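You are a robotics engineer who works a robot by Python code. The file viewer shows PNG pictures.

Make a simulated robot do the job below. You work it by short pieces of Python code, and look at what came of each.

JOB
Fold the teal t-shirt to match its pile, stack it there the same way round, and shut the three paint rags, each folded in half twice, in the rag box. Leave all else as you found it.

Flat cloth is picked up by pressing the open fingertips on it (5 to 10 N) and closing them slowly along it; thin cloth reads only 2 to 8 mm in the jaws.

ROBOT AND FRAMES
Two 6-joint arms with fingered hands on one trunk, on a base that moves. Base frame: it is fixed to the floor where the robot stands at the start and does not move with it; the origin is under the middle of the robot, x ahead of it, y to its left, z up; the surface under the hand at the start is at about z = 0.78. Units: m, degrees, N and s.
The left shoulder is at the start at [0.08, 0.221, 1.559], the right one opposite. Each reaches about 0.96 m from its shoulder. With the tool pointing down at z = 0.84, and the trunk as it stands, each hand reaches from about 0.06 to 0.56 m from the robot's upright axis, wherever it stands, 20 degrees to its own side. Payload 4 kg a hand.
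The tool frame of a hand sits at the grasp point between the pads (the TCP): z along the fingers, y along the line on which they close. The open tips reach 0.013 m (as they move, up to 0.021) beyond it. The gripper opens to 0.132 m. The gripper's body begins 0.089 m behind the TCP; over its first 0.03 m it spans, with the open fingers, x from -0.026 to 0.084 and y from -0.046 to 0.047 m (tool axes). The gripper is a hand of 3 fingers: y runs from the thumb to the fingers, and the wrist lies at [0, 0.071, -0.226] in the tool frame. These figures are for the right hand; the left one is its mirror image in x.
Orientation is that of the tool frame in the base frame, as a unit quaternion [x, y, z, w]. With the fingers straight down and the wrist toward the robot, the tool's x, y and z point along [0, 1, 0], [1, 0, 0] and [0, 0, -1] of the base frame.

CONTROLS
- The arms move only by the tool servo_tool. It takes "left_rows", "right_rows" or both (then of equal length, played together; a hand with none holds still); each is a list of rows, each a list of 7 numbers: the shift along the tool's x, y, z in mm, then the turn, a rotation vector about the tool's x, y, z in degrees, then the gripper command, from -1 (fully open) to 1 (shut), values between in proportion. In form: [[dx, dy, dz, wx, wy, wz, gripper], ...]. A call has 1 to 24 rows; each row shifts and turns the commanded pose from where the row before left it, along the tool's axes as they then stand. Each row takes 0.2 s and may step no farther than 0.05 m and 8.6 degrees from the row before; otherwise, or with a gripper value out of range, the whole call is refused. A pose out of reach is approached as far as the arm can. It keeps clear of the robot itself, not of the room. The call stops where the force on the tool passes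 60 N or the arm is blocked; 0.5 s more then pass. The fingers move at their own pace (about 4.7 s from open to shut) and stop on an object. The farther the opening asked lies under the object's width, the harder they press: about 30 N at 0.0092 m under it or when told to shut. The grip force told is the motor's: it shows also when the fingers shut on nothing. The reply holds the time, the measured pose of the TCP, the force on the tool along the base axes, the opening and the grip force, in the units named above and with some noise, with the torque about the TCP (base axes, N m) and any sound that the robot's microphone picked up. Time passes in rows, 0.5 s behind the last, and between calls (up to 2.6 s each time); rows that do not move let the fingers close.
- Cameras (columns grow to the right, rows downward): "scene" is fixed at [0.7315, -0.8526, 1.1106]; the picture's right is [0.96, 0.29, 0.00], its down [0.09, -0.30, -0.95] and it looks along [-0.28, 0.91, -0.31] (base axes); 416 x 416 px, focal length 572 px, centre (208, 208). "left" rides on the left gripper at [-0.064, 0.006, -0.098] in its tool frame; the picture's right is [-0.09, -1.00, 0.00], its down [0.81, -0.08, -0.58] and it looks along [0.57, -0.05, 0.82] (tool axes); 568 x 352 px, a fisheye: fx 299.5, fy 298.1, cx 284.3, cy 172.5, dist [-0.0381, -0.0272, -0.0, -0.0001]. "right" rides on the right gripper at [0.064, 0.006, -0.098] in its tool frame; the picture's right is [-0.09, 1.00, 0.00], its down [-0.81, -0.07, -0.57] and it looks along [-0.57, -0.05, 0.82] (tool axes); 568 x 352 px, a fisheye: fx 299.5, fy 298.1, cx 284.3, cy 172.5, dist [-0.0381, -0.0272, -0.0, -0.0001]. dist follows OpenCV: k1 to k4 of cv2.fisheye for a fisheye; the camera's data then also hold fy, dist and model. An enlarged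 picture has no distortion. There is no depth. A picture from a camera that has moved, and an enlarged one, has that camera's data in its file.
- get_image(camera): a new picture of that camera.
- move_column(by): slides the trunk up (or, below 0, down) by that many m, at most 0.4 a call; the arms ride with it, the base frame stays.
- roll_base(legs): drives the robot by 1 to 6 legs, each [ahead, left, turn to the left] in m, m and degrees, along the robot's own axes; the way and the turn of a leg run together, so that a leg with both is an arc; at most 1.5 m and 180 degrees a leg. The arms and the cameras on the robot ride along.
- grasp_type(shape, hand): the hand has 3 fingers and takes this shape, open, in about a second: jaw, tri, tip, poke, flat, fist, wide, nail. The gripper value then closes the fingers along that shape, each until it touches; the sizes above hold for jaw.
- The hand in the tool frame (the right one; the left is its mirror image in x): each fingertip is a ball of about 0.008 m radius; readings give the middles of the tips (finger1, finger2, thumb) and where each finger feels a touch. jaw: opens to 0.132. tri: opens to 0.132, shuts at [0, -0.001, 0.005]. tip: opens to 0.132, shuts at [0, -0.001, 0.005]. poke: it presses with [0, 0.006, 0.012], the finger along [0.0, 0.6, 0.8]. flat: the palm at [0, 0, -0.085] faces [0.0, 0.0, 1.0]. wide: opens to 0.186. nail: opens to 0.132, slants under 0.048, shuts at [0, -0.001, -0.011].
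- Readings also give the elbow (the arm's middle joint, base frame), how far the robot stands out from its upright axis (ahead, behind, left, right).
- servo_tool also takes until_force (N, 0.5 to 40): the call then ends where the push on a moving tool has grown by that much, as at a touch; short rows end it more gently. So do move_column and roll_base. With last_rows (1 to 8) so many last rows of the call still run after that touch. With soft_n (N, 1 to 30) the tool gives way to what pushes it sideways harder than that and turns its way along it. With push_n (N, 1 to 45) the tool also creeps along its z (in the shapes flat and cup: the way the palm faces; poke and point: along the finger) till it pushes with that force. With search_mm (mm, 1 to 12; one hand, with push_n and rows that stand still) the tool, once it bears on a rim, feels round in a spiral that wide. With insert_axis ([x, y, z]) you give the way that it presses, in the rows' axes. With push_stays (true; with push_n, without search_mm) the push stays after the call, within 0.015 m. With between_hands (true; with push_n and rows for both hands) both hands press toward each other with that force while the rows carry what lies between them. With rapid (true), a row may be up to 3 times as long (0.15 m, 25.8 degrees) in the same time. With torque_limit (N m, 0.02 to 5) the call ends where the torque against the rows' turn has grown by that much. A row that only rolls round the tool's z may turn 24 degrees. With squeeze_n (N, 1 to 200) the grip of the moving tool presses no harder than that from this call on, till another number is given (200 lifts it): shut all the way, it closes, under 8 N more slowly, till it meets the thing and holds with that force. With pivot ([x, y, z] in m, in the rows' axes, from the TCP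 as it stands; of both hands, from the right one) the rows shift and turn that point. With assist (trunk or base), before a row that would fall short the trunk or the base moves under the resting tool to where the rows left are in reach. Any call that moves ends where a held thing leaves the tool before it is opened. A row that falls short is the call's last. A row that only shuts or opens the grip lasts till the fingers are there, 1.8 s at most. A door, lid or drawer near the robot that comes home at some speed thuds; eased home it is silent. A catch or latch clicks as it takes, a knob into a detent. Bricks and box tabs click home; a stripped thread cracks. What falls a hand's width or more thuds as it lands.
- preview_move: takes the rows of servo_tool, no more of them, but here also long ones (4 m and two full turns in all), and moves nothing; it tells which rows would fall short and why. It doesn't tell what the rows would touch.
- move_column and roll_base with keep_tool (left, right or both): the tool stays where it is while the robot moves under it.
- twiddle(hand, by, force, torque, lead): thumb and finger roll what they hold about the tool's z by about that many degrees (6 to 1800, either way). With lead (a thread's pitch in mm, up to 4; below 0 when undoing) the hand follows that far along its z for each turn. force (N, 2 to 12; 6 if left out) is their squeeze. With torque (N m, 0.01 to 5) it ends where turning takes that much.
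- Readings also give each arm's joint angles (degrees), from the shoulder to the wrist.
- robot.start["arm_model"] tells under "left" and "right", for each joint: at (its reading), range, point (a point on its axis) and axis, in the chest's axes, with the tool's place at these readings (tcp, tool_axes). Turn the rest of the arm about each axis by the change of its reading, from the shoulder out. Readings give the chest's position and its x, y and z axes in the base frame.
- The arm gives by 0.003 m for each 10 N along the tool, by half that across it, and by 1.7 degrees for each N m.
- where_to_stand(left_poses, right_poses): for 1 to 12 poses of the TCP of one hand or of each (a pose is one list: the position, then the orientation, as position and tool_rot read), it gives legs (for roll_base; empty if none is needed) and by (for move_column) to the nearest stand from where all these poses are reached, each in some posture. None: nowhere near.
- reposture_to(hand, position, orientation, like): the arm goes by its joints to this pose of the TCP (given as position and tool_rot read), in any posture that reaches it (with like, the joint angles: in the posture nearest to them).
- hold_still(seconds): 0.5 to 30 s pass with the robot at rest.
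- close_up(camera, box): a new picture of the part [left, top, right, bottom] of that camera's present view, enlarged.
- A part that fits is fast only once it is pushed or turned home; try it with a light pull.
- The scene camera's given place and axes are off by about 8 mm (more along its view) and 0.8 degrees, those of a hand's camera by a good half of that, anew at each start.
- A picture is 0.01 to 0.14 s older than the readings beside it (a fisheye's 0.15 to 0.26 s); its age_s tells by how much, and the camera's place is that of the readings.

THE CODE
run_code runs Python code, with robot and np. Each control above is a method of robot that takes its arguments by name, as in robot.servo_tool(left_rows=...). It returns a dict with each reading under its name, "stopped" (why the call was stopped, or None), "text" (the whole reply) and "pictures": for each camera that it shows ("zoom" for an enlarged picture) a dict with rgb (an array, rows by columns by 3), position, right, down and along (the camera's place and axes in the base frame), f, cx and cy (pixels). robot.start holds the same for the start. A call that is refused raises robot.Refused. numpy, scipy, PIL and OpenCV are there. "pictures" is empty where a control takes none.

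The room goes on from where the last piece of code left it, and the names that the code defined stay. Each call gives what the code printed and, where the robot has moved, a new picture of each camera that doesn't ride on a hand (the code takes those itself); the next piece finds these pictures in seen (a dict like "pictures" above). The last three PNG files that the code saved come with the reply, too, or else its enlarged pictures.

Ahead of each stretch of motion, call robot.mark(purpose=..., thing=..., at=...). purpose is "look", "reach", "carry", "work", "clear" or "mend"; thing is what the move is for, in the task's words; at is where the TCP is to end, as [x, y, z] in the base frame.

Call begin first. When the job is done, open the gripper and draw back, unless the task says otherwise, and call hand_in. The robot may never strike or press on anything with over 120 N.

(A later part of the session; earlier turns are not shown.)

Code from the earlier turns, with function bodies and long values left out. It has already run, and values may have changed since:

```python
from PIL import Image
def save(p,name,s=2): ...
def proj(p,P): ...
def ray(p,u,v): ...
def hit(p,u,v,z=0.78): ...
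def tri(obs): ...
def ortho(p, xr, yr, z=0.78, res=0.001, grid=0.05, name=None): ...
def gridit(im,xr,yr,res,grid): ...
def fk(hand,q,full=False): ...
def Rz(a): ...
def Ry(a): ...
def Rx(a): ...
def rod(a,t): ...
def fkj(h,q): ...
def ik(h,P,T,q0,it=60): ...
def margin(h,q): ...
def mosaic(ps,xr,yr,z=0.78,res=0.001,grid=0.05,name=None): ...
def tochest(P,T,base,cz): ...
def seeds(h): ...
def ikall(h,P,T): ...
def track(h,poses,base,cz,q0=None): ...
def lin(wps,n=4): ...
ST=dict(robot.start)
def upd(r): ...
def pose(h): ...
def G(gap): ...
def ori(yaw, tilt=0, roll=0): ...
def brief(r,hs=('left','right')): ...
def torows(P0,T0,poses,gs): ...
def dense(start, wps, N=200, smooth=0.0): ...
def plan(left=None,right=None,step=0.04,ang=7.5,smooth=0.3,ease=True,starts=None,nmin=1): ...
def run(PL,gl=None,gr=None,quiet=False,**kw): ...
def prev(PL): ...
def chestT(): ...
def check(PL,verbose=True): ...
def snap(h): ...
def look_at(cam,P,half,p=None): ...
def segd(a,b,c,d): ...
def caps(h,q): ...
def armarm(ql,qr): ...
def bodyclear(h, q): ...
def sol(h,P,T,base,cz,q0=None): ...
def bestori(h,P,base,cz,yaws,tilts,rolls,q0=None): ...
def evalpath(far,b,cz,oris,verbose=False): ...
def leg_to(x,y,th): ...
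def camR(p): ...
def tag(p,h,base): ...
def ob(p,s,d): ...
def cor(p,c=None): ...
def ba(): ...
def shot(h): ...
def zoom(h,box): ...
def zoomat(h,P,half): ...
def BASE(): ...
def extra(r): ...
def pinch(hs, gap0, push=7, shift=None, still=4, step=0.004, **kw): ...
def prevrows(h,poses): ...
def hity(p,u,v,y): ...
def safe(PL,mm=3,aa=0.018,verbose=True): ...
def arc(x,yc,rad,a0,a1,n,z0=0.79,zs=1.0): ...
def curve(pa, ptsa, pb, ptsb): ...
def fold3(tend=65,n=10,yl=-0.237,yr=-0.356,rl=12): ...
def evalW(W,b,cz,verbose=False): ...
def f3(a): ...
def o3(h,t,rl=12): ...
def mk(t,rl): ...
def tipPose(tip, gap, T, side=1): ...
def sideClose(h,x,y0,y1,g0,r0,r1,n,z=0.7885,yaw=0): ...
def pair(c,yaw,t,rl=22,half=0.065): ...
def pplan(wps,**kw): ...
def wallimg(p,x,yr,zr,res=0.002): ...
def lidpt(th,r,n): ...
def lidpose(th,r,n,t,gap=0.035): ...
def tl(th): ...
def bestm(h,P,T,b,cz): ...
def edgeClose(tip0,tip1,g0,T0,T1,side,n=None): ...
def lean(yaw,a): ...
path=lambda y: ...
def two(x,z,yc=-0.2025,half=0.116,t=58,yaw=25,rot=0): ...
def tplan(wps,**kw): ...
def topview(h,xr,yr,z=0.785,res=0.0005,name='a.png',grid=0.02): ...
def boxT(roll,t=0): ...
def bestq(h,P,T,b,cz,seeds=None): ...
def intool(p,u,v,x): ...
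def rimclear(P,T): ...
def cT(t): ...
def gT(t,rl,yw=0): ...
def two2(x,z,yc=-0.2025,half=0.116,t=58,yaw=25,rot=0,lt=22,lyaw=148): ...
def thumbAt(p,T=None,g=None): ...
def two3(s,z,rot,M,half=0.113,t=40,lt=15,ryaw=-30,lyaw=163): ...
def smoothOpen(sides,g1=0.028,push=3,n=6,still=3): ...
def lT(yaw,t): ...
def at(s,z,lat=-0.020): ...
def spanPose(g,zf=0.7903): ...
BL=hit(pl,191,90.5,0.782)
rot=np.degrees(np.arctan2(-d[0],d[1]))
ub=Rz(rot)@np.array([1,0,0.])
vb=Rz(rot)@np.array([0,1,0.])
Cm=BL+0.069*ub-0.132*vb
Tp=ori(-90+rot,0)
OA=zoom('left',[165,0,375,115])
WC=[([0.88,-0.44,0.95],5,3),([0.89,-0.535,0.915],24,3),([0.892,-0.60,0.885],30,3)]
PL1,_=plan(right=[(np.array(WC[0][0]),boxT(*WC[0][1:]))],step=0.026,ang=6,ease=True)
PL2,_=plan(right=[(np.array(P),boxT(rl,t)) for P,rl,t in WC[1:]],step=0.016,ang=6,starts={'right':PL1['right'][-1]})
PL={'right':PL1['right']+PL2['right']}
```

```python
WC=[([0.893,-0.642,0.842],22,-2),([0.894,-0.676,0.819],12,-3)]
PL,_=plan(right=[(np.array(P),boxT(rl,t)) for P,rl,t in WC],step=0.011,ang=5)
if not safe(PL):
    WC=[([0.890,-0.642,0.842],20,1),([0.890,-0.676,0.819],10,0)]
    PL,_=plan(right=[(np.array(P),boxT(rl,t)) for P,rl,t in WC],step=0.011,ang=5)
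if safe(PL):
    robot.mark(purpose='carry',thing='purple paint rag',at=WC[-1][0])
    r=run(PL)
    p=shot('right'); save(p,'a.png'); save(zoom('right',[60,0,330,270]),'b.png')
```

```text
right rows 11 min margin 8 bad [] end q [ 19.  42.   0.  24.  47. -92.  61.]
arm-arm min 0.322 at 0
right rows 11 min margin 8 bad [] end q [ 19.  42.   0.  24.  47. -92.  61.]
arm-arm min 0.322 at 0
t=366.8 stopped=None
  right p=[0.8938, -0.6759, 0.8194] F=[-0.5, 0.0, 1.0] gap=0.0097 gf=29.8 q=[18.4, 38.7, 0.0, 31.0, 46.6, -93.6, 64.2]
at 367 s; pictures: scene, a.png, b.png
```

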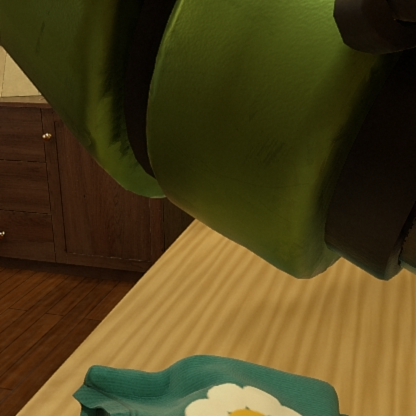

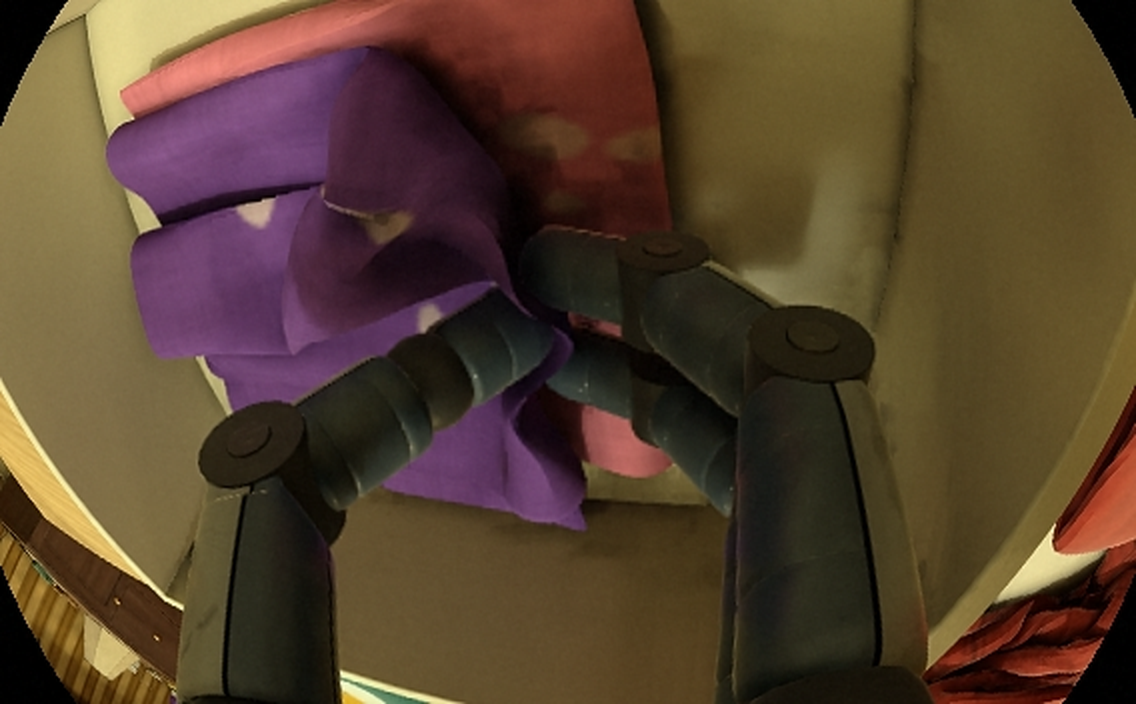

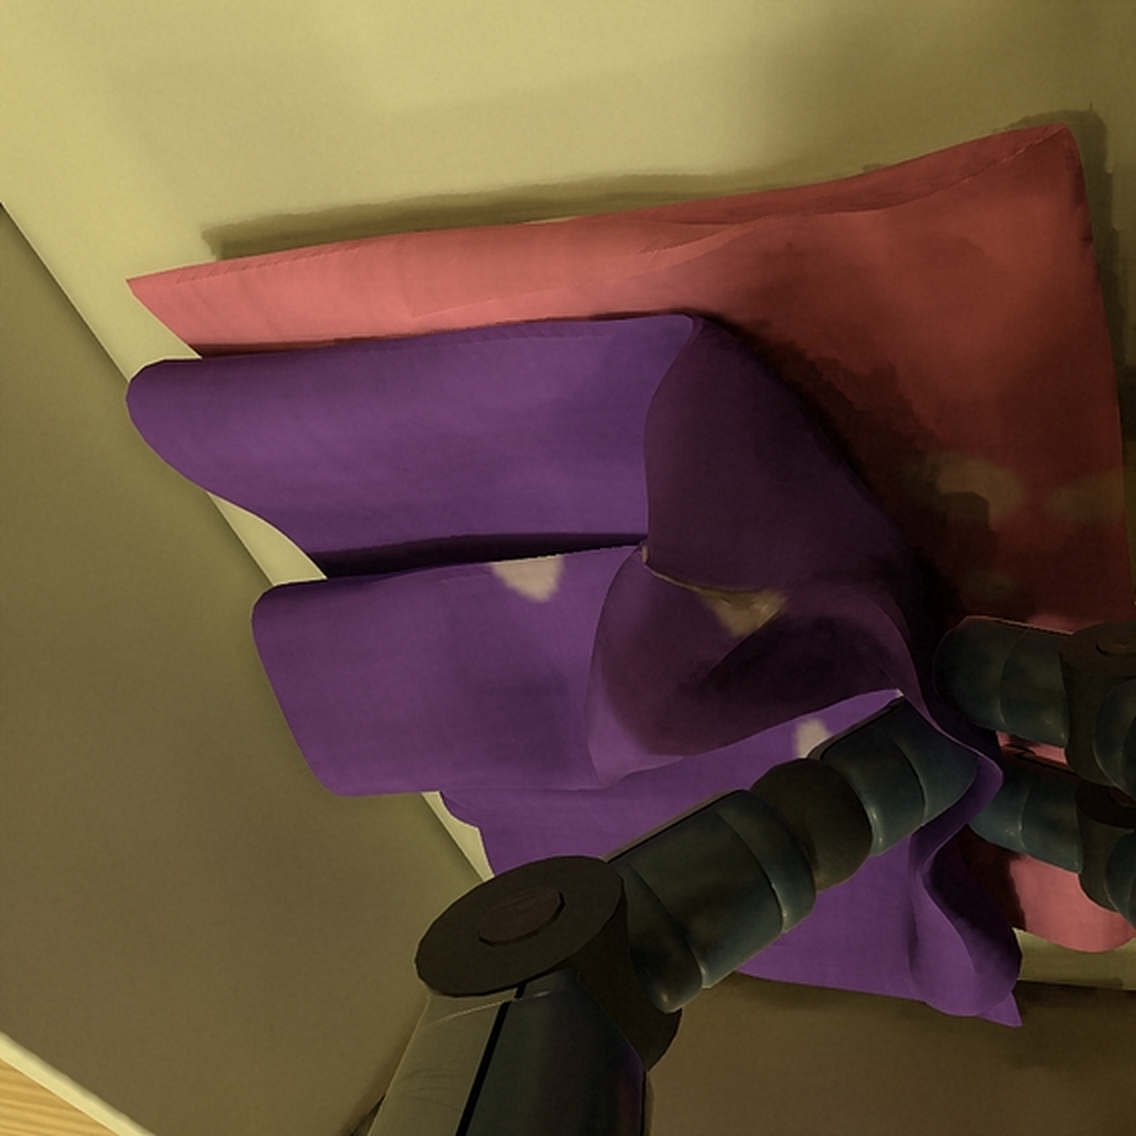

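```python
P0,T0=pose('right')
rel=[(P0+np.array([0,-0.0015*k,0.002*k]),Rx(-0.8*k)@T0) for k in range(1,5)]
PL2,_=plan(right=[(np.array([0.893,-0.678,0.865]),boxT(5,3)),(np.array([0.90,-0.66,0.92]),boxT(0,12))],step=0.018,starts={'right':rel[-1]})
PL={'right':rel+[rel[-1]]*4+PL2['right']}
gs=[G(0.016),G(0.022),G(0.028),G(0.034)]+[G(0.036)]*(len(PL['right'])-4)
if safe(PL):
    robot.mark(purpose='clear',thing='purple paint rag',at=[0.90,-0.66,0.92])
    r=run(PL,gr=gs)
    p=shot('right'); save(p,'b.png'); _=topview('right',(0.77,1.02),(-0.78,-0.50),z=0.805,res=0.0003,name='a.png')
```

```text
right rows 15 min margin 13 bad [] end q [ 14.  20.   0.  81.  42. -99.  78.]
arm-arm min 0.322 at 14
t=370.5 stopped=None
  right p=[0.8992, -0.66, 0.9201] F=[0.4, -0.5, 0.3] gap=0.0347 gf=0.0 q=[14.2, 19.8, 0.0, 81.8, 42.5, -99.9, 78.3]
at 371 s; pictures: scene, b.png, a.png
```

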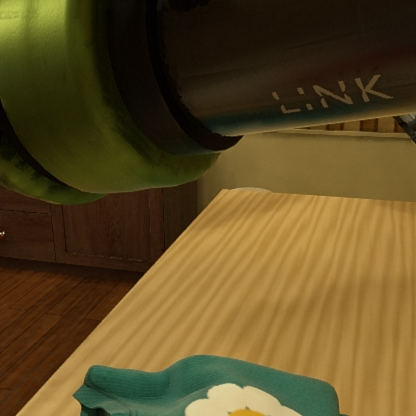

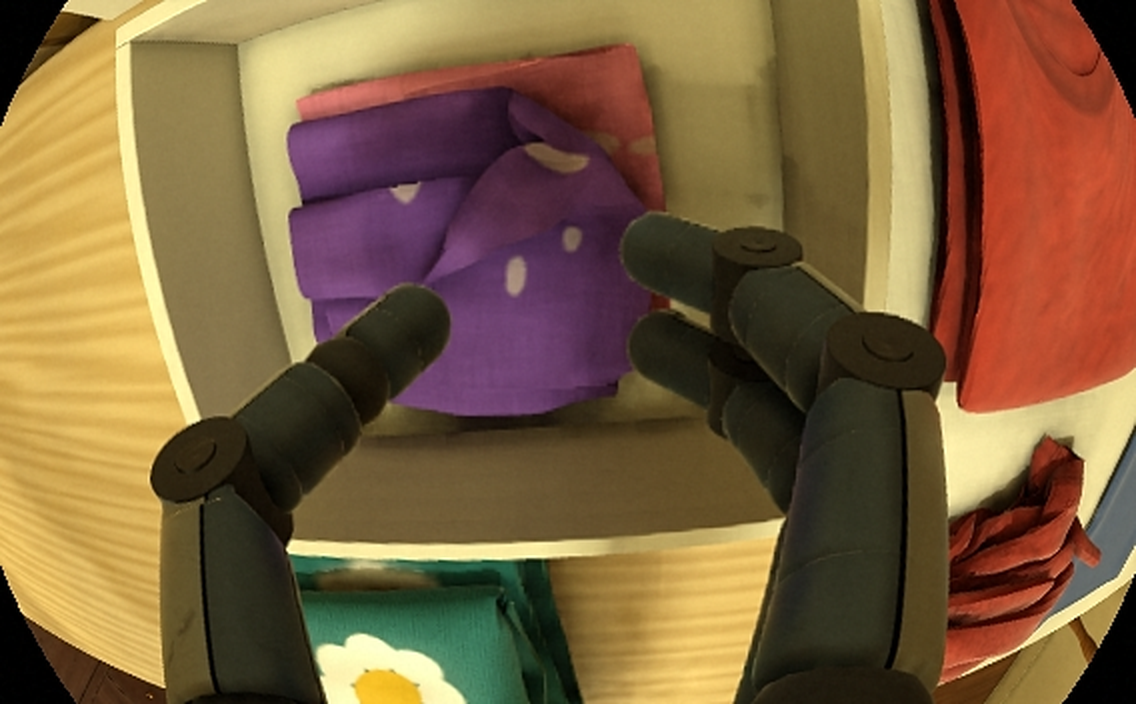

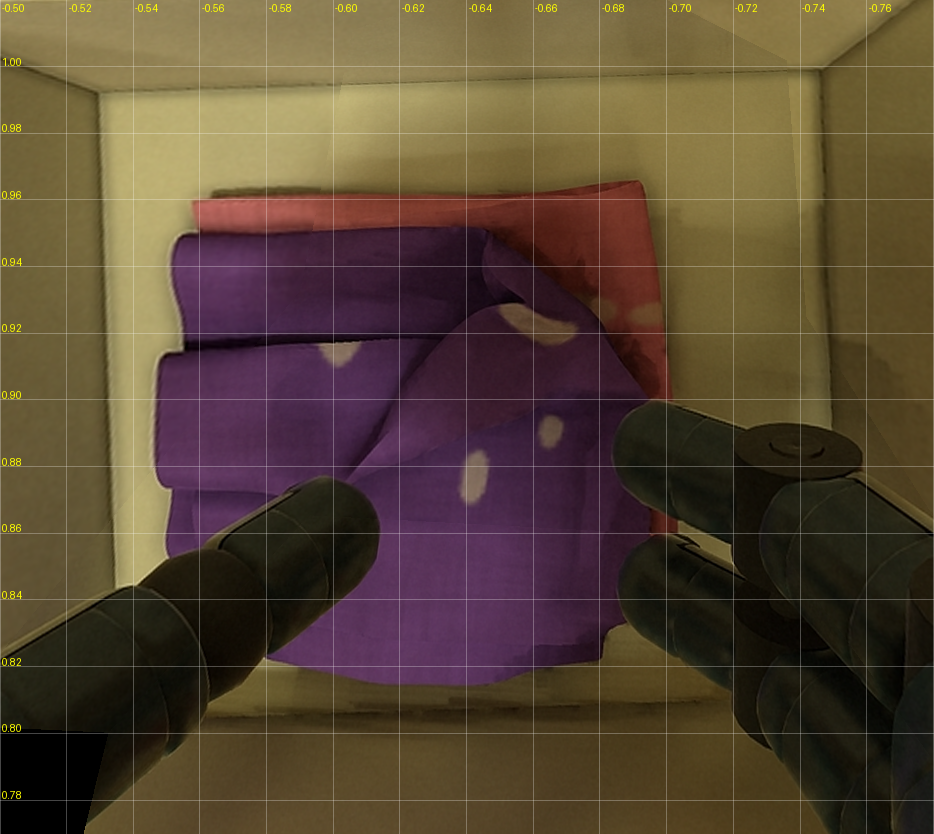

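```python
import inspect
pr=shot('right'); pl=shot('left')
save(pr,'r0.png'); save(pl,'l0.png')
print(pose('right'),pose('left'))
```

```text
(array([ 0.8992, -0.66  ,  0.9201]), array([[ 0.9786,  0.0346,  0.2027],
       [ 0.033 , -0.9994,  0.0114],
       [ 0.203 , -0.0045, -0.9792]])) (array([0.8008, 0.0994, 0.9302]), array([[-0.7418, -0.0639,  0.6675],
       [-0.0854,  0.9963,  0.0006],
       [-0.6651, -0.0566, -0.7446]]))
at 371 s; pictures: r0.png, l0.png
```

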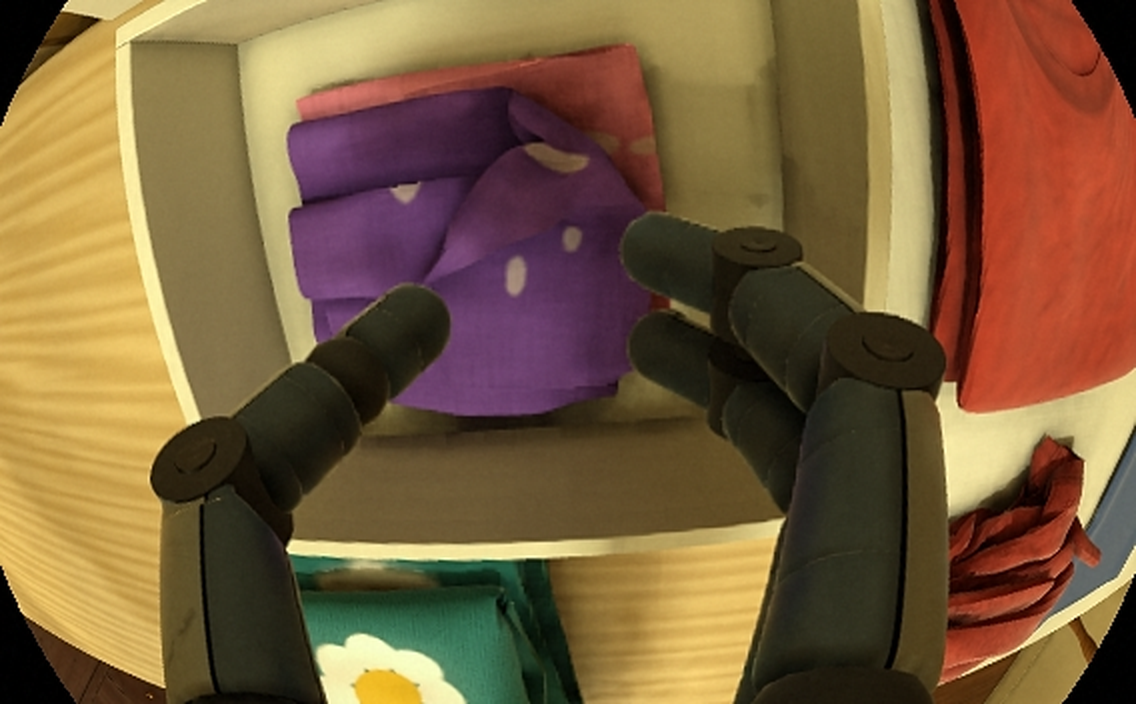

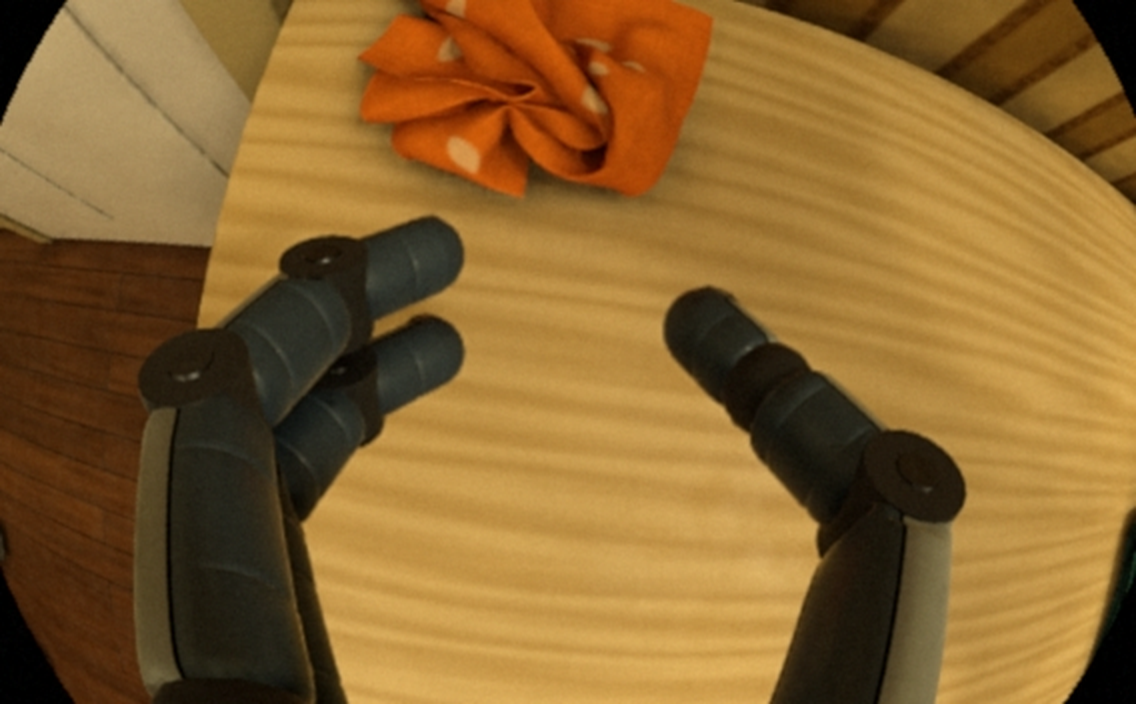

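```python
z1=zoom('right',[130,15,350,215]); save(z1,'z1.png')
z2=zoom('right',[210,30,340,140]); save(z2,'z2.png')
m=topview('right',(0.79,1.0),(-0.76,-0.52),z=0.81,res=0.0003,name='a.png')
print(list(globals().keys())[-80:])
```

```text
['topview', 'inspect', 'f', 'Tp', 'boxT', 'WB', 'u', 'v', 'bestq', 'intool', 'rimclear', 'cT', 'PL2', 'WC', 'rel', 'zl1', 'zs1', 'zl2', 'zw', 'gT', 'TA', 'PG', 'TK', 'gK', 'PK', 'PLc', 'TR', 'two2', 'lyaw', 'lt', 'ql', 'qr', 'e1', 'e2', 'C1', 'qL', 'qR0', 'hd', 'out', 'back', 'nT', 'last', 'q2', 'thumbAt', 'full', 'wE', 'Pp', 'd', 'H', 'fl', 'fr', 'Pl', 'Pr', 'TLp', 'TRp', 'BL', 'BR', 'rot', 'M', 'ub', 'two3', 'smoothOpen', 'TL2', 'lT', 'bb', 'T1', 'Kc', 'vb', 'at', 'Pe', 'Te', 'op', 'tips', 'TR_', 'p_', 'g0', 'spanPose', 'TL', 'Cm', 'OA']
at 371 s; pictures: z1.png, z2.png, a.png
```

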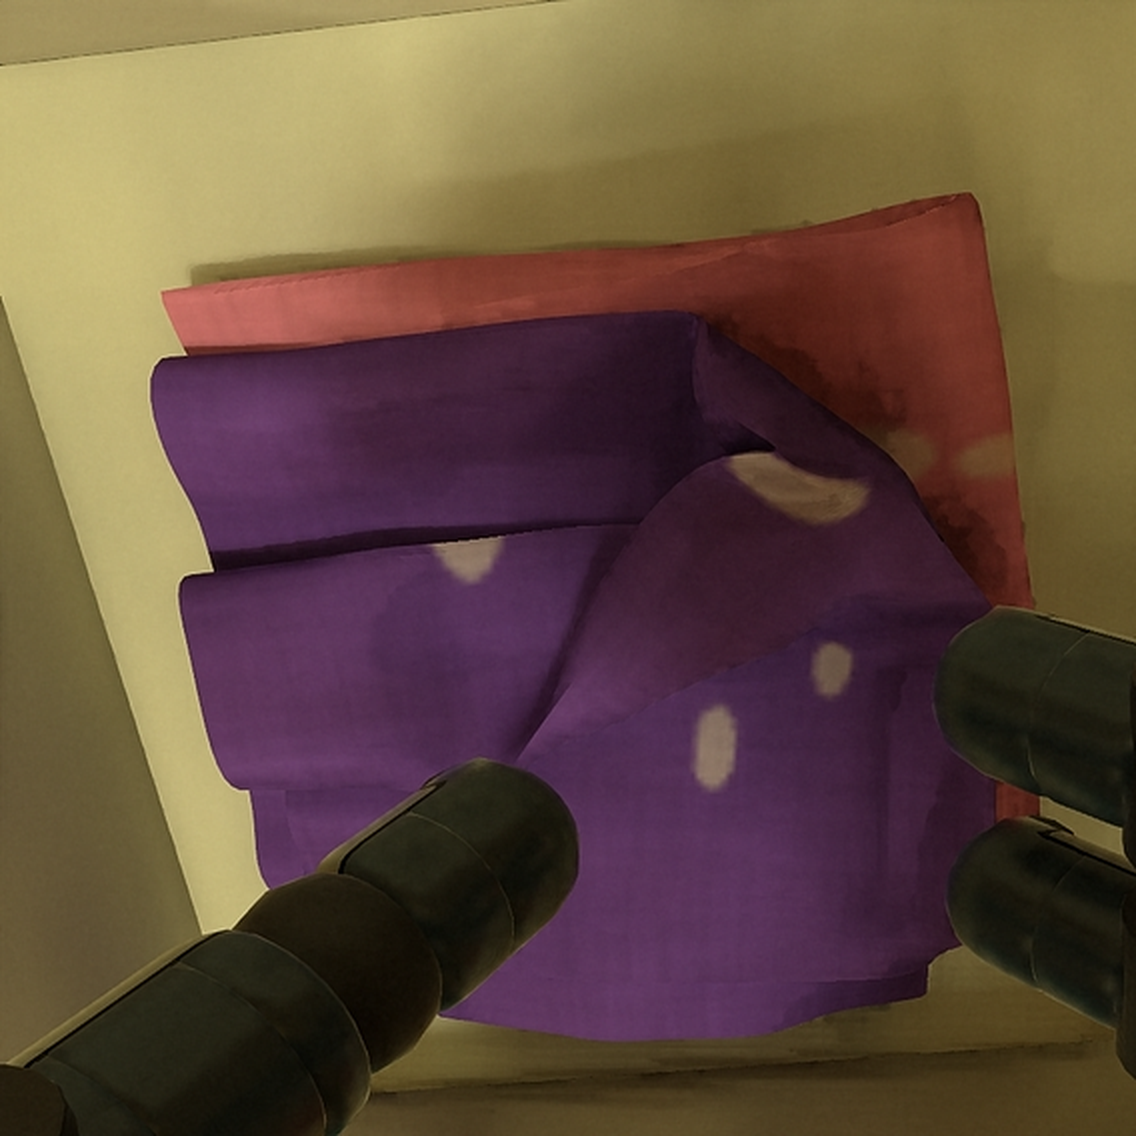

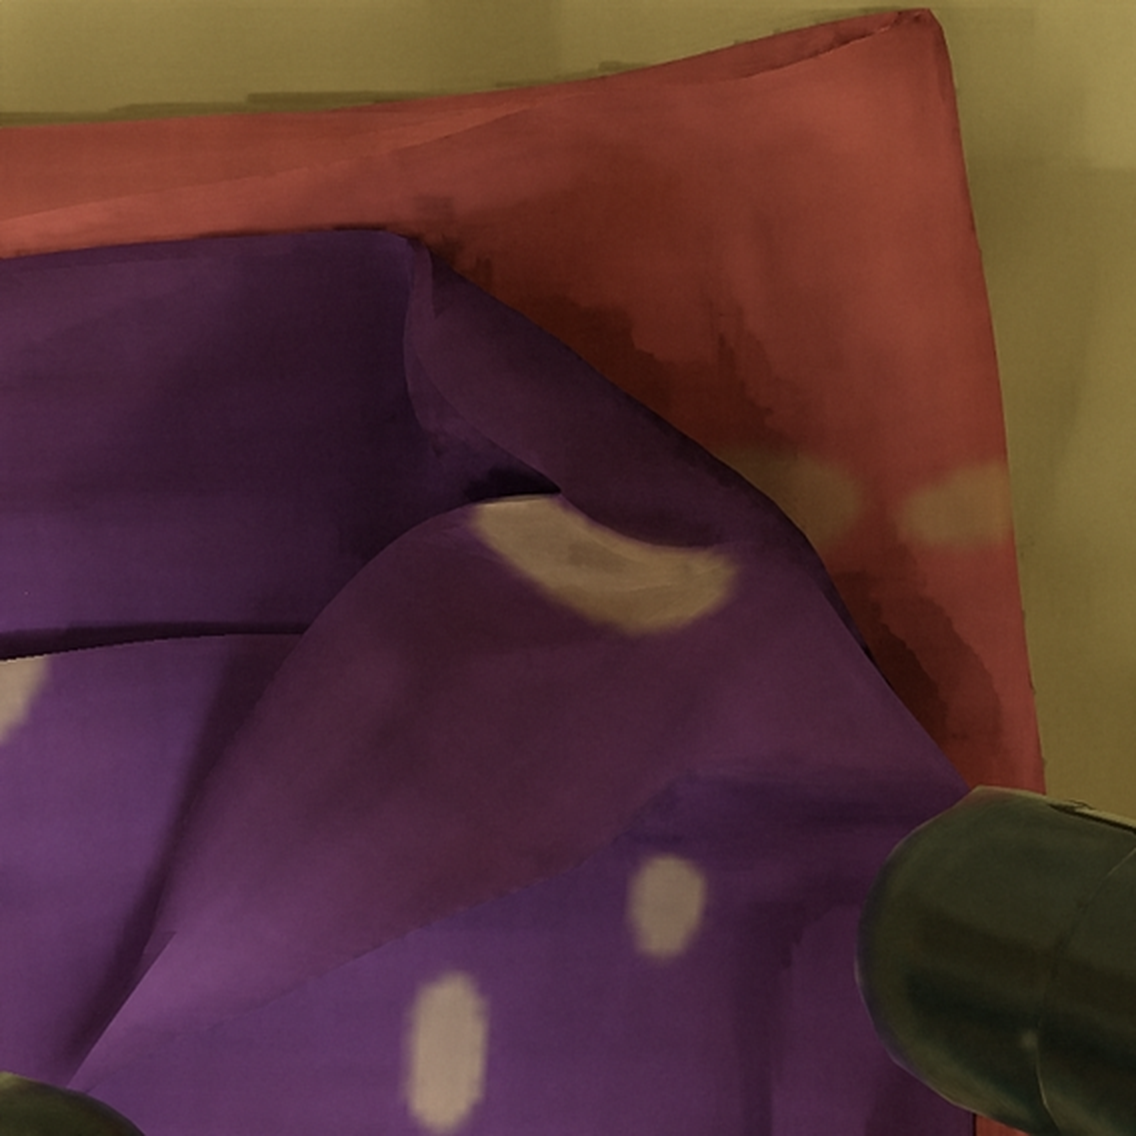

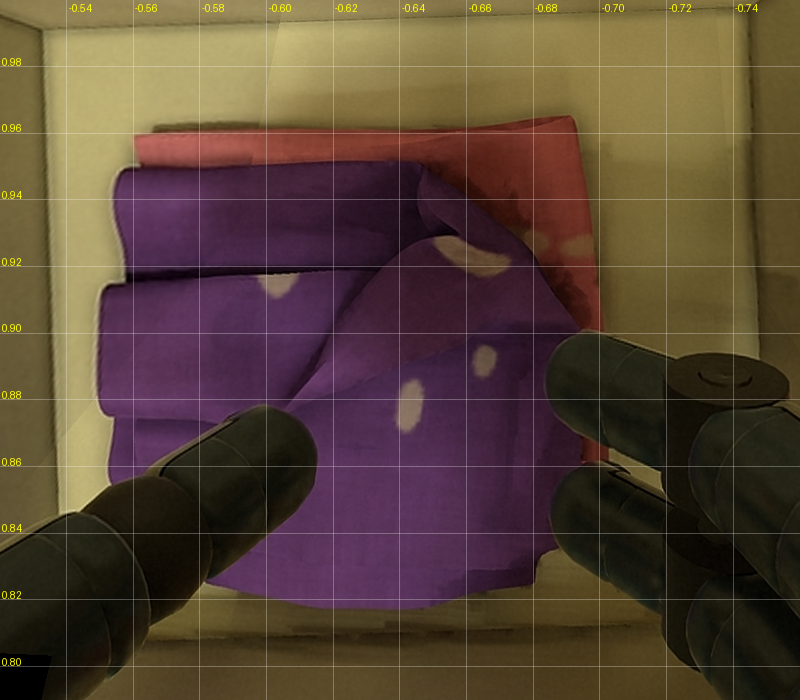

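```python
PV1=z1; PV2=z2
Tm=ori(-55,12)
PL,sv=plan(right=[(np.array([0.918,-0.660,0.885]),Tm)],step=0.02,ang=7)
if safe(PL):
    robot.mark(purpose='mend',thing='purple paint rag',at=[0.918,-0.660,0.885])
    run(PL,gr=G(0.045))
    robot.hold_still(seconds=0.5)
    p=shot('right'); save(p,'r0.png')
    PV3=zoomat('right',[0.915,-0.64,0.815],95); save(PV3,'z1.png')
```

```text
right rows 6 min margin 6 bad [] end q [  11.   29.    0.   62.   30. -109.   46.]
arm-arm min 0.322 at 5
t=372.9 stopped=None
  right p=[0.9185, -0.6599, 0.8851] F=[-0.1, -0.8, 0.6] gap=0.0439 gf=0.1 q=[11.2, 28.4, 0.0, 64.0, 30.6, -108.9, 46.9]
at 373 s; pictures: scene, r0.png, z1.png
```

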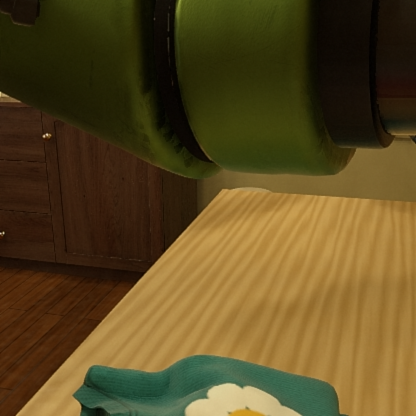

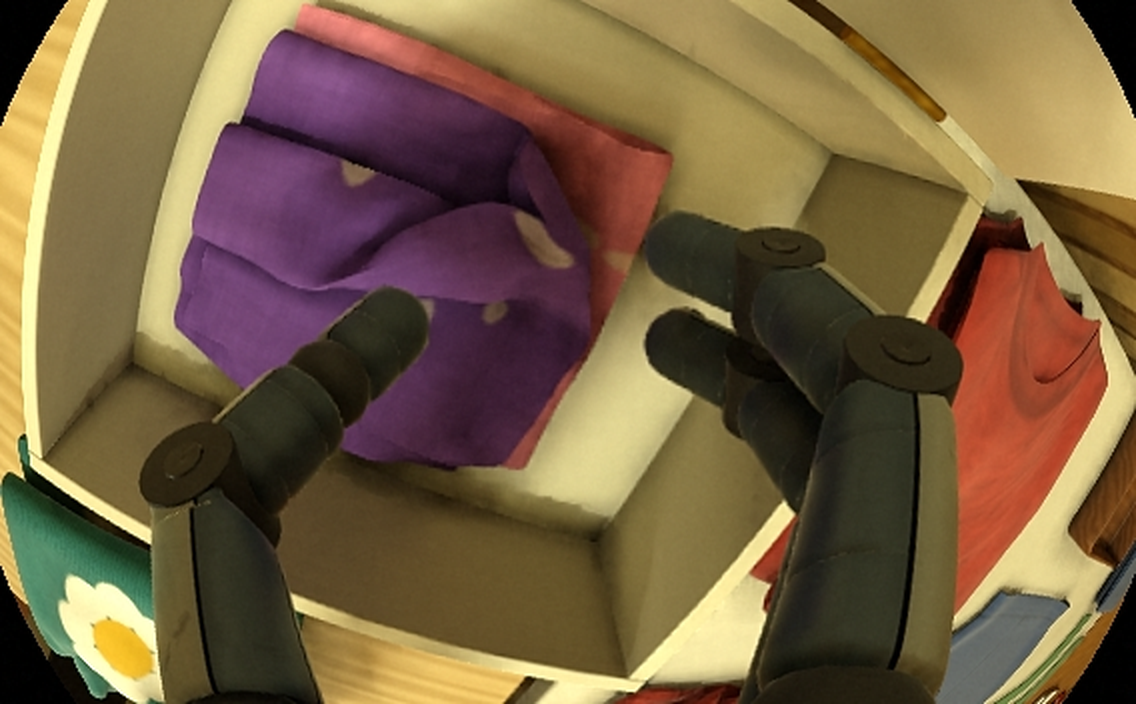

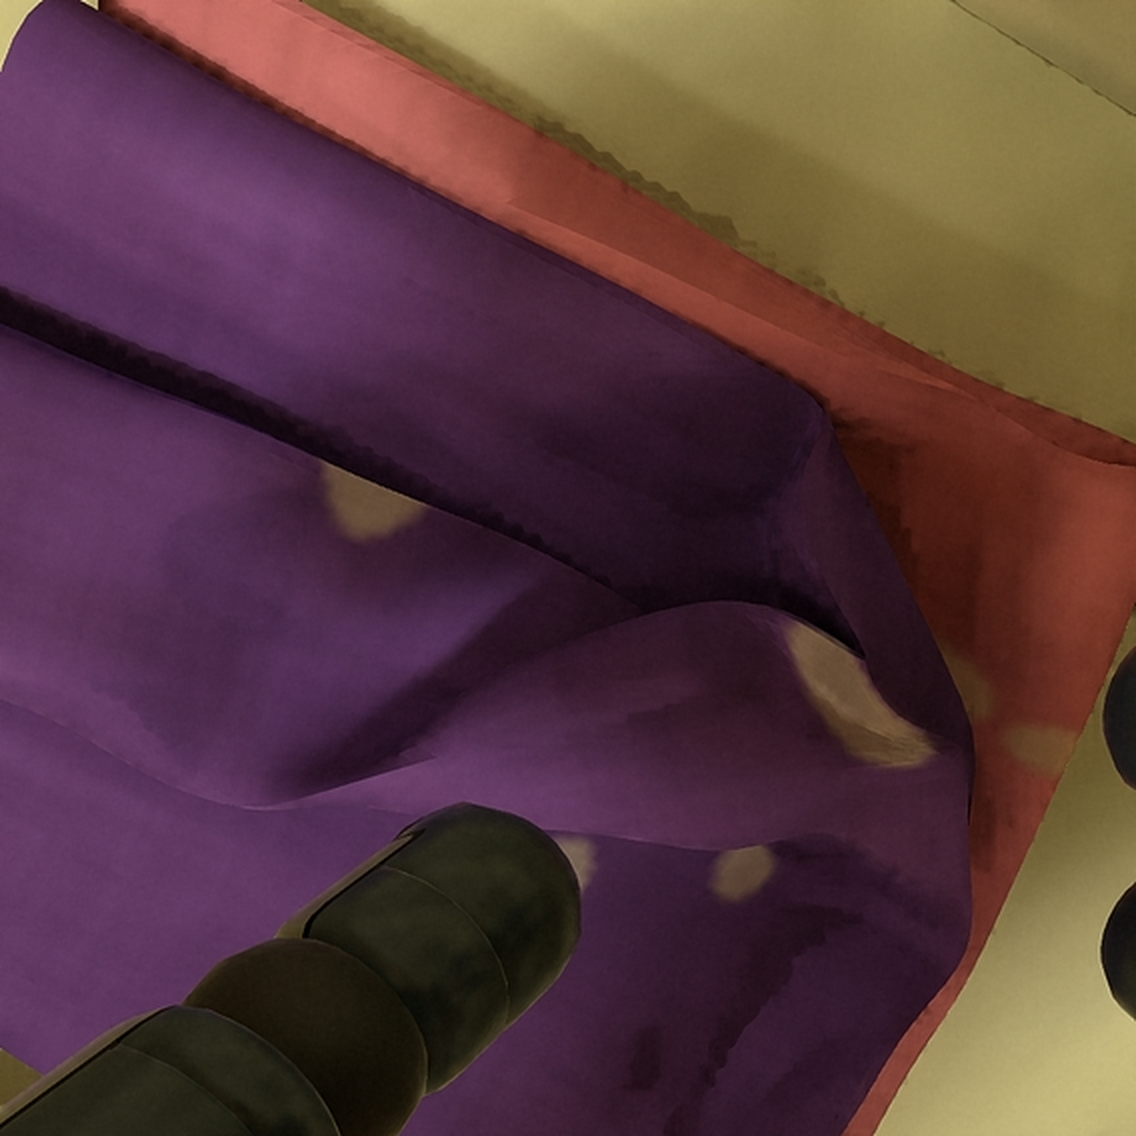

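```python
print(PV1['position'],PV3['position'])
for n,a,b in [('round',(831,669),(742,872)),('half',(470,580),(365,538)),('longR',(868,487),(935,752)),('longL',(730,457),(787,622)),('crease',(697,318),(822,403)),('halfL',(432,543),(320,462)),('halfR',(502,537),(422,505))]:
    X,e=tri([(PV1,a[0]/2,a[1]/2),(PV3,b[0]/2,b[1]/2)]); print(n,X.round(4),np.round(e,4))
print(p['position'],pr['position'])
for n,a,b in [('Afar',(291,208),(226,124)),('lowfar',(291,126),(283,31)),('pinkL',(298,97),(303,5)),('pinkR',(634,44),(671,154))]:
    X,e=tri([(pr,a[0]/2,a[1]/2),(p,b[0]/2,b[1]/2)]); print(n,X.round(4),np.round(e,4))
```

```text
[ 0.9409 -0.6711  1.0306] [ 0.9553 -0.634   0.9949]
round [ 0.8902 -0.665   0.8031] [0. 0.]
half [ 0.9124 -0.6051  0.8163] [0.0007 0.0007]
longR [ 0.9246 -0.673   0.8368] [0.0001 0.0001]
longL [ 0.9295 -0.6521  0.8312] [0.0004 0.0004]
crease [ 0.9508 -0.6465  0.8056] [0.0004 0.0004]
halfL [ 0.9175 -0.597   0.8098] [0.0002 0.0002]
halfR [ 0.9175 -0.6086  0.8066] [0. 0.]
[ 0.9553 -0.634   0.9949] [ 0.9409 -0.6711  1.0306]
Afar [ 0.916  -0.5576  0.8204] [0.0003 0.0003]
lowfar [ 0.9487 -0.5631  0.8215] [0.0003 0.0003]
pinkL [ 0.9593 -0.5634  0.8151] [0.0007 0.0007]
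pinkR [ 0.9663 -0.6931  0.7971] [0.0002 0.0002]
at 373 s; pictures: none, as the robot has not moved
```

```python
for n in ['WB','WC']: print(n, globals()[n] if len(str(globals()[n]))<600 else '...')
for yaw,t,r in [(-50,15,0),(-50,18,5),(-55,15,8),(-60,15,5)]:
    T=ori(yaw,t,r); print(yaw,t,r,T[:,1].round(2),[np.round(bestm('right',np.array(P),T,BASE(),ST['chest'][2] if 'chest' in ST else 1.451),0) if False else None for P in [(0.9,-0.63,0.835)]])
print([k for k in ST.keys()])
```

```text
WB [([0.85, -0.44, 1.032], -12, 13), ([0.875, -0.615, 1.03], -18, 13), ([0.878, -0.66, 0.945], -24, 5)]
WC [([0.893, -0.642, 0.842], 22, -2), ([0.894, -0.676, 0.819], 12, -3)]
-50 15 0 [ 0.62 -0.77  0.17] [None]
-50 18 5 [ 0.61 -0.78  0.13] [None]
-55 15 8 [ 0.55 -0.83  0.03] [None]
-60 15 5 [ 0.48 -0.87  0.05] [None]
['stopped', 'text', 'time', 'left_position', 'left_tool_rot', 'left_wrist_force', 'left_moment', 'left_finger_gap', 'left_finger_force', 'left_shape', 'left_fingertips', 'left_joint angles', 'left_elbow', 'right_position', 'right_tool_rot', 'right_wrist_force', 'right_moment', 'right_finger_gap', 'right_finger_force', 'right_shape', 'right_fingertips', 'right_joint angles', 'right_elbow', 'trunk travel left (down, up)', 'robot x, y, heading', 'stands out', 'chest position', 'chest axes', 'pictures', 'arm_model', 'right hand out of reach, approached as far as the arm can', "left joints allow a turn about the tool's z of", "right joints allow a turn about the tool's z of", 'left_mean force', 'right_mean force', 'left hand out of reach, approached as far as the arm can', 'stops so far', 'stopped in row 10 (left hand)', 'left_touch', 'right_touch', 'stopped in row 5 (right hand)']
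at 373 s; pictures: none, as the robot has not moved
```

```python
def handpts(gap):
    a=gap/2
    pts=[]
    for z,wf,wt in [(0.005,a+0.016,a+0.017),(-0.02,a*0.8+0.033,a*0.8+0.033),(-0.05,a*0.55+0.045,a*0.55+0.048),(-0.08,a*0.2+0.047,a*0.2+0.047),(-0.12,0.047,0.047)]:
        hx=0.02 if z>0 else 0.028
        pts+= [[hx,wf,z],[-hx,wf,z],[0.014,-wt,z],[-0.014,-wt,z]]
    for z in (-0.089,-0.12): pts+=[[0.084,0.025,z],[0.084,-0.02,z]]
    return np.array(pts)
def boxclear(P,T,gap=0.0):
    H=handpts(gap); Q=[]
    for k in range(4):
        c=H[k:20:4]; Q+=[c[i]*(1-u)+c[i+1]*u for i in range(4) for u in np.linspace(0,1,6)]
    Q=np.array(Q+list(H[20:])); W=(T@Q.T).T+P
    c=np.array([0.896,-0.6405,0]); L=(Rz(-1.7)@(W-c).T).T
    dx=0.101-np.abs(L[:,0]); dy=0.1155-np.abs(L[:,1]); dz=W[:,2]-0.869
    return float(np.min(np.maximum(np.minimum(dx,dy),dz)))
Ts=ori(-52,16,5)
W=[tipPose([0.903,-0.637,0.846],0.0,Ts,1),tipPose([0.914,-0.649,0.827],0.0,Ts,1),tipPose([0.934,-0.671,0.822],0.0,Ts,1),tipPose([0.952,-0.691,0.818],0.0,Ts,1)]
print([round(boxclear(*w),3) for w in W])
PL1,sv=plan(right=W[:1],step=0.008,ang=3); print(len(PL1['right']))
PL,sv=plan(right=W,step=0.007,ang=3,smooth=0.3); print(len(PL['right']), safe(PL))
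```

```text
[0.044, 0.048, 0.03, 0.012]
8
right rows 20 min margin 7 bad [] end q [ 15.  40.   0.  32.  31. -92.  28.]
arm-arm min 0.322 at 5
20 True
at 373 s; pictures: scene
```

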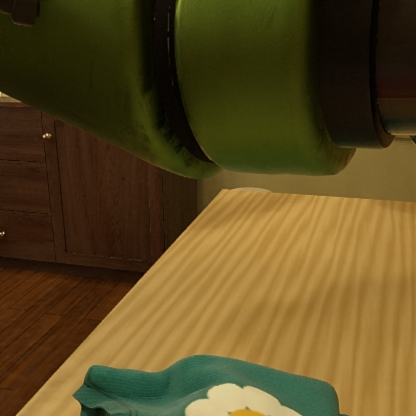

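```python
robot.mark(purpose='mend',thing='purple paint rag',at=[float(v) for v in W[-1][0]])
r=run(PL,gr=1.0)
p=shot('right'); save(p,'r0.png')
m=topview('right',(0.79,1.0),(-0.76,-0.52),z=0.81,res=0.0003,name='a.png')
```

```text
t=377.9 stopped=None
  right p=[0.9462, -0.685, 0.8204] F=[-0.1, -1.5, 0.7] gap=0.0 gf=30.5 q=[15.1, 38.7, 0.0, 34.3, 31.1, -93.6, 28.1]
at 378 s; pictures: scene, r0.png, a.png
```

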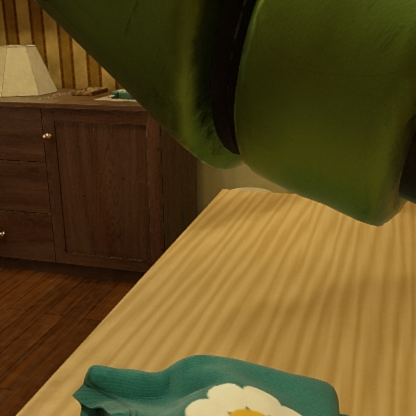

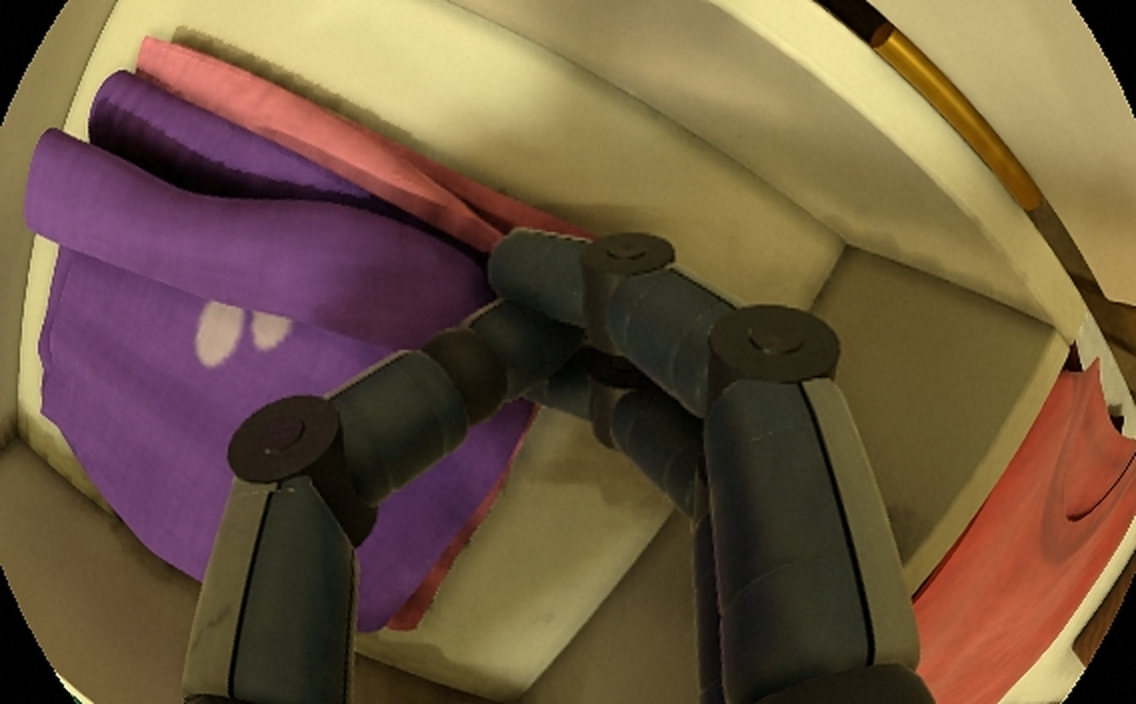

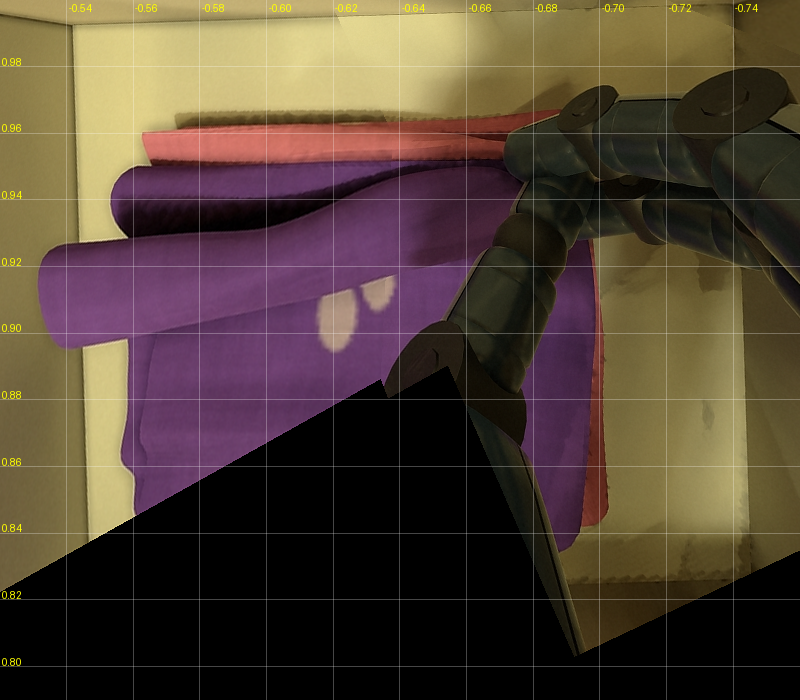

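```python
P0_,T0_=pose('right'); pA=p
W=[(P0_+[0,0,0.035],T0_),(np.array([0.915,-0.64,0.89]),ori(-72,12)),(np.array([0.875,-0.595,0.885]),boxT(0,10))]
PL,sv=plan(right=W,step=0.015,ang=6,smooth=0.3)
if safe(PL):
    robot.mark(purpose='mend',thing='purple paint rag',at=[0.875,-0.595,0.885])
    run(PL,gr=[1.0 if s<1 else G(0.025) for s in sv])
    p=shot('right'); save(p,'r0.png')
    m=topview('right',(0.79,1.0),(-0.76,-0.52),z=0.81,res=0.0003,name='a.png')
```

```text
right rows 12 min margin 13 bad [] end q [  7.  15.   0.  82.  41. -93.  82.]
arm-arm min 0.322 at 11
t=380.9 stopped=None
  right p=[0.8748, -0.5942, 0.8855] F=[0.3, -0.8, 0.4] gap=0.026 gf=0.0 q=[6.8, 14.8, 0.0, 83.4, 41.1, -93.6, 82.9]
at 381 s; pictures: scene, r0.png, a.png
```

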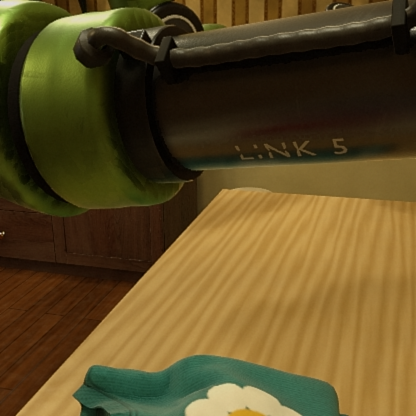

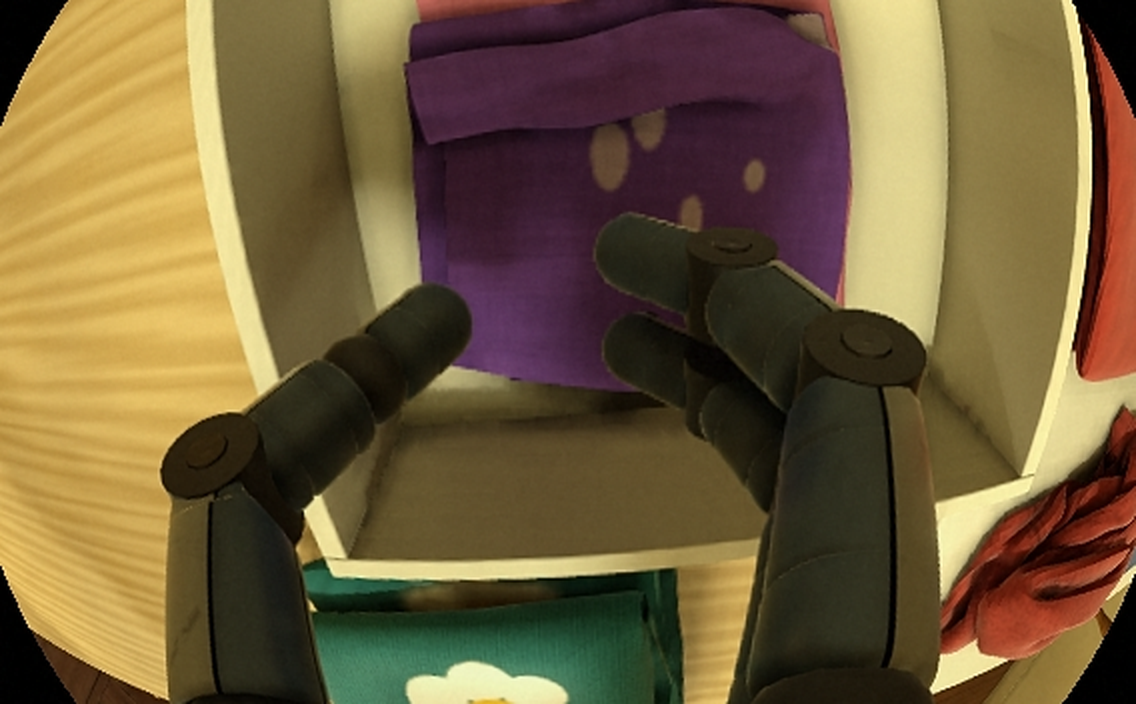

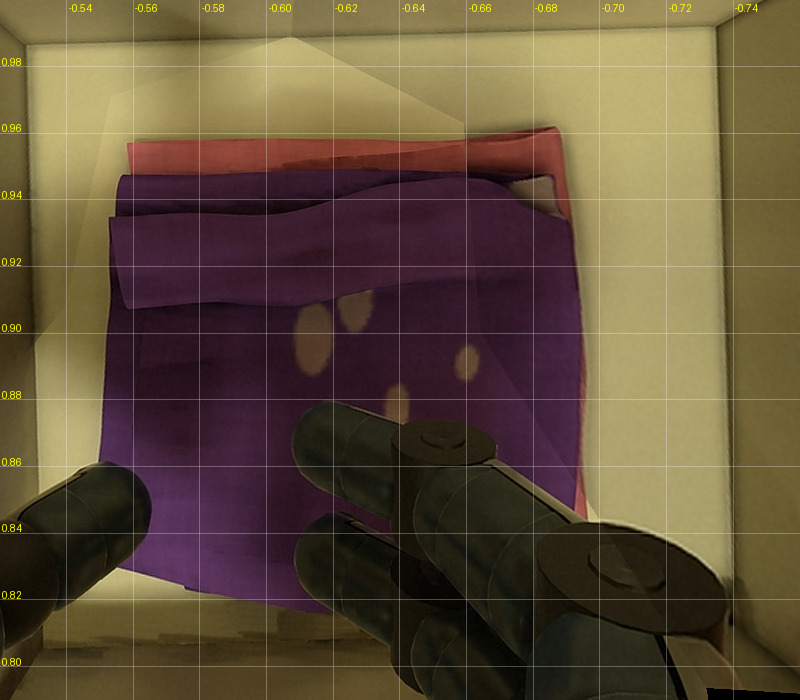

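```python
pB=p
PV4=zoom('right',[190,0,290,100]); 
def bright(p,name,g=1.8,s=2):
    a=p['rgb'].astype(float)/255; a=np.clip(a*g,0,1)**0.9; im=Image.fromarray((a*255).astype(np.uint8)); im.resize((im.width*s,im.height*s),Image.LANCZOS).save(name)
bright(PV4,'z1.png')
PV5=zoom('right',[270,0,440,110]); bright(PV5,'z2.png')
print(pA['position'],pB['position'])
for n,a,b in [('rollfar',(47,130),(405,63)),('rollnear',(28,228),(428,143)),('low',(118,72),(413,24)),('spot1',(219,335),(609,156))]:
    X,e=tri([(pA,a[0]/2,a[1]/2),(pB,b[0]/2,b[1]/2)]); print(n,X.round(4),np.round(e,4))
```

```text
[ 0.9733 -0.6655  0.9343] [ 0.9198 -0.605   0.9949]
rollfar [ 0.9334 -0.5591  0.8324] [0.0003 0.0003]
rollnear [ 0.9096 -0.5634  0.8329] [0.0005 0.0005]
low [ 0.9481 -0.5555  0.8061] [0. 0.]
spot1 [ 0.896  -0.6153  0.7938] [0.0011 0.0011]
at 381 s; pictures: z1.png, z2.png
```

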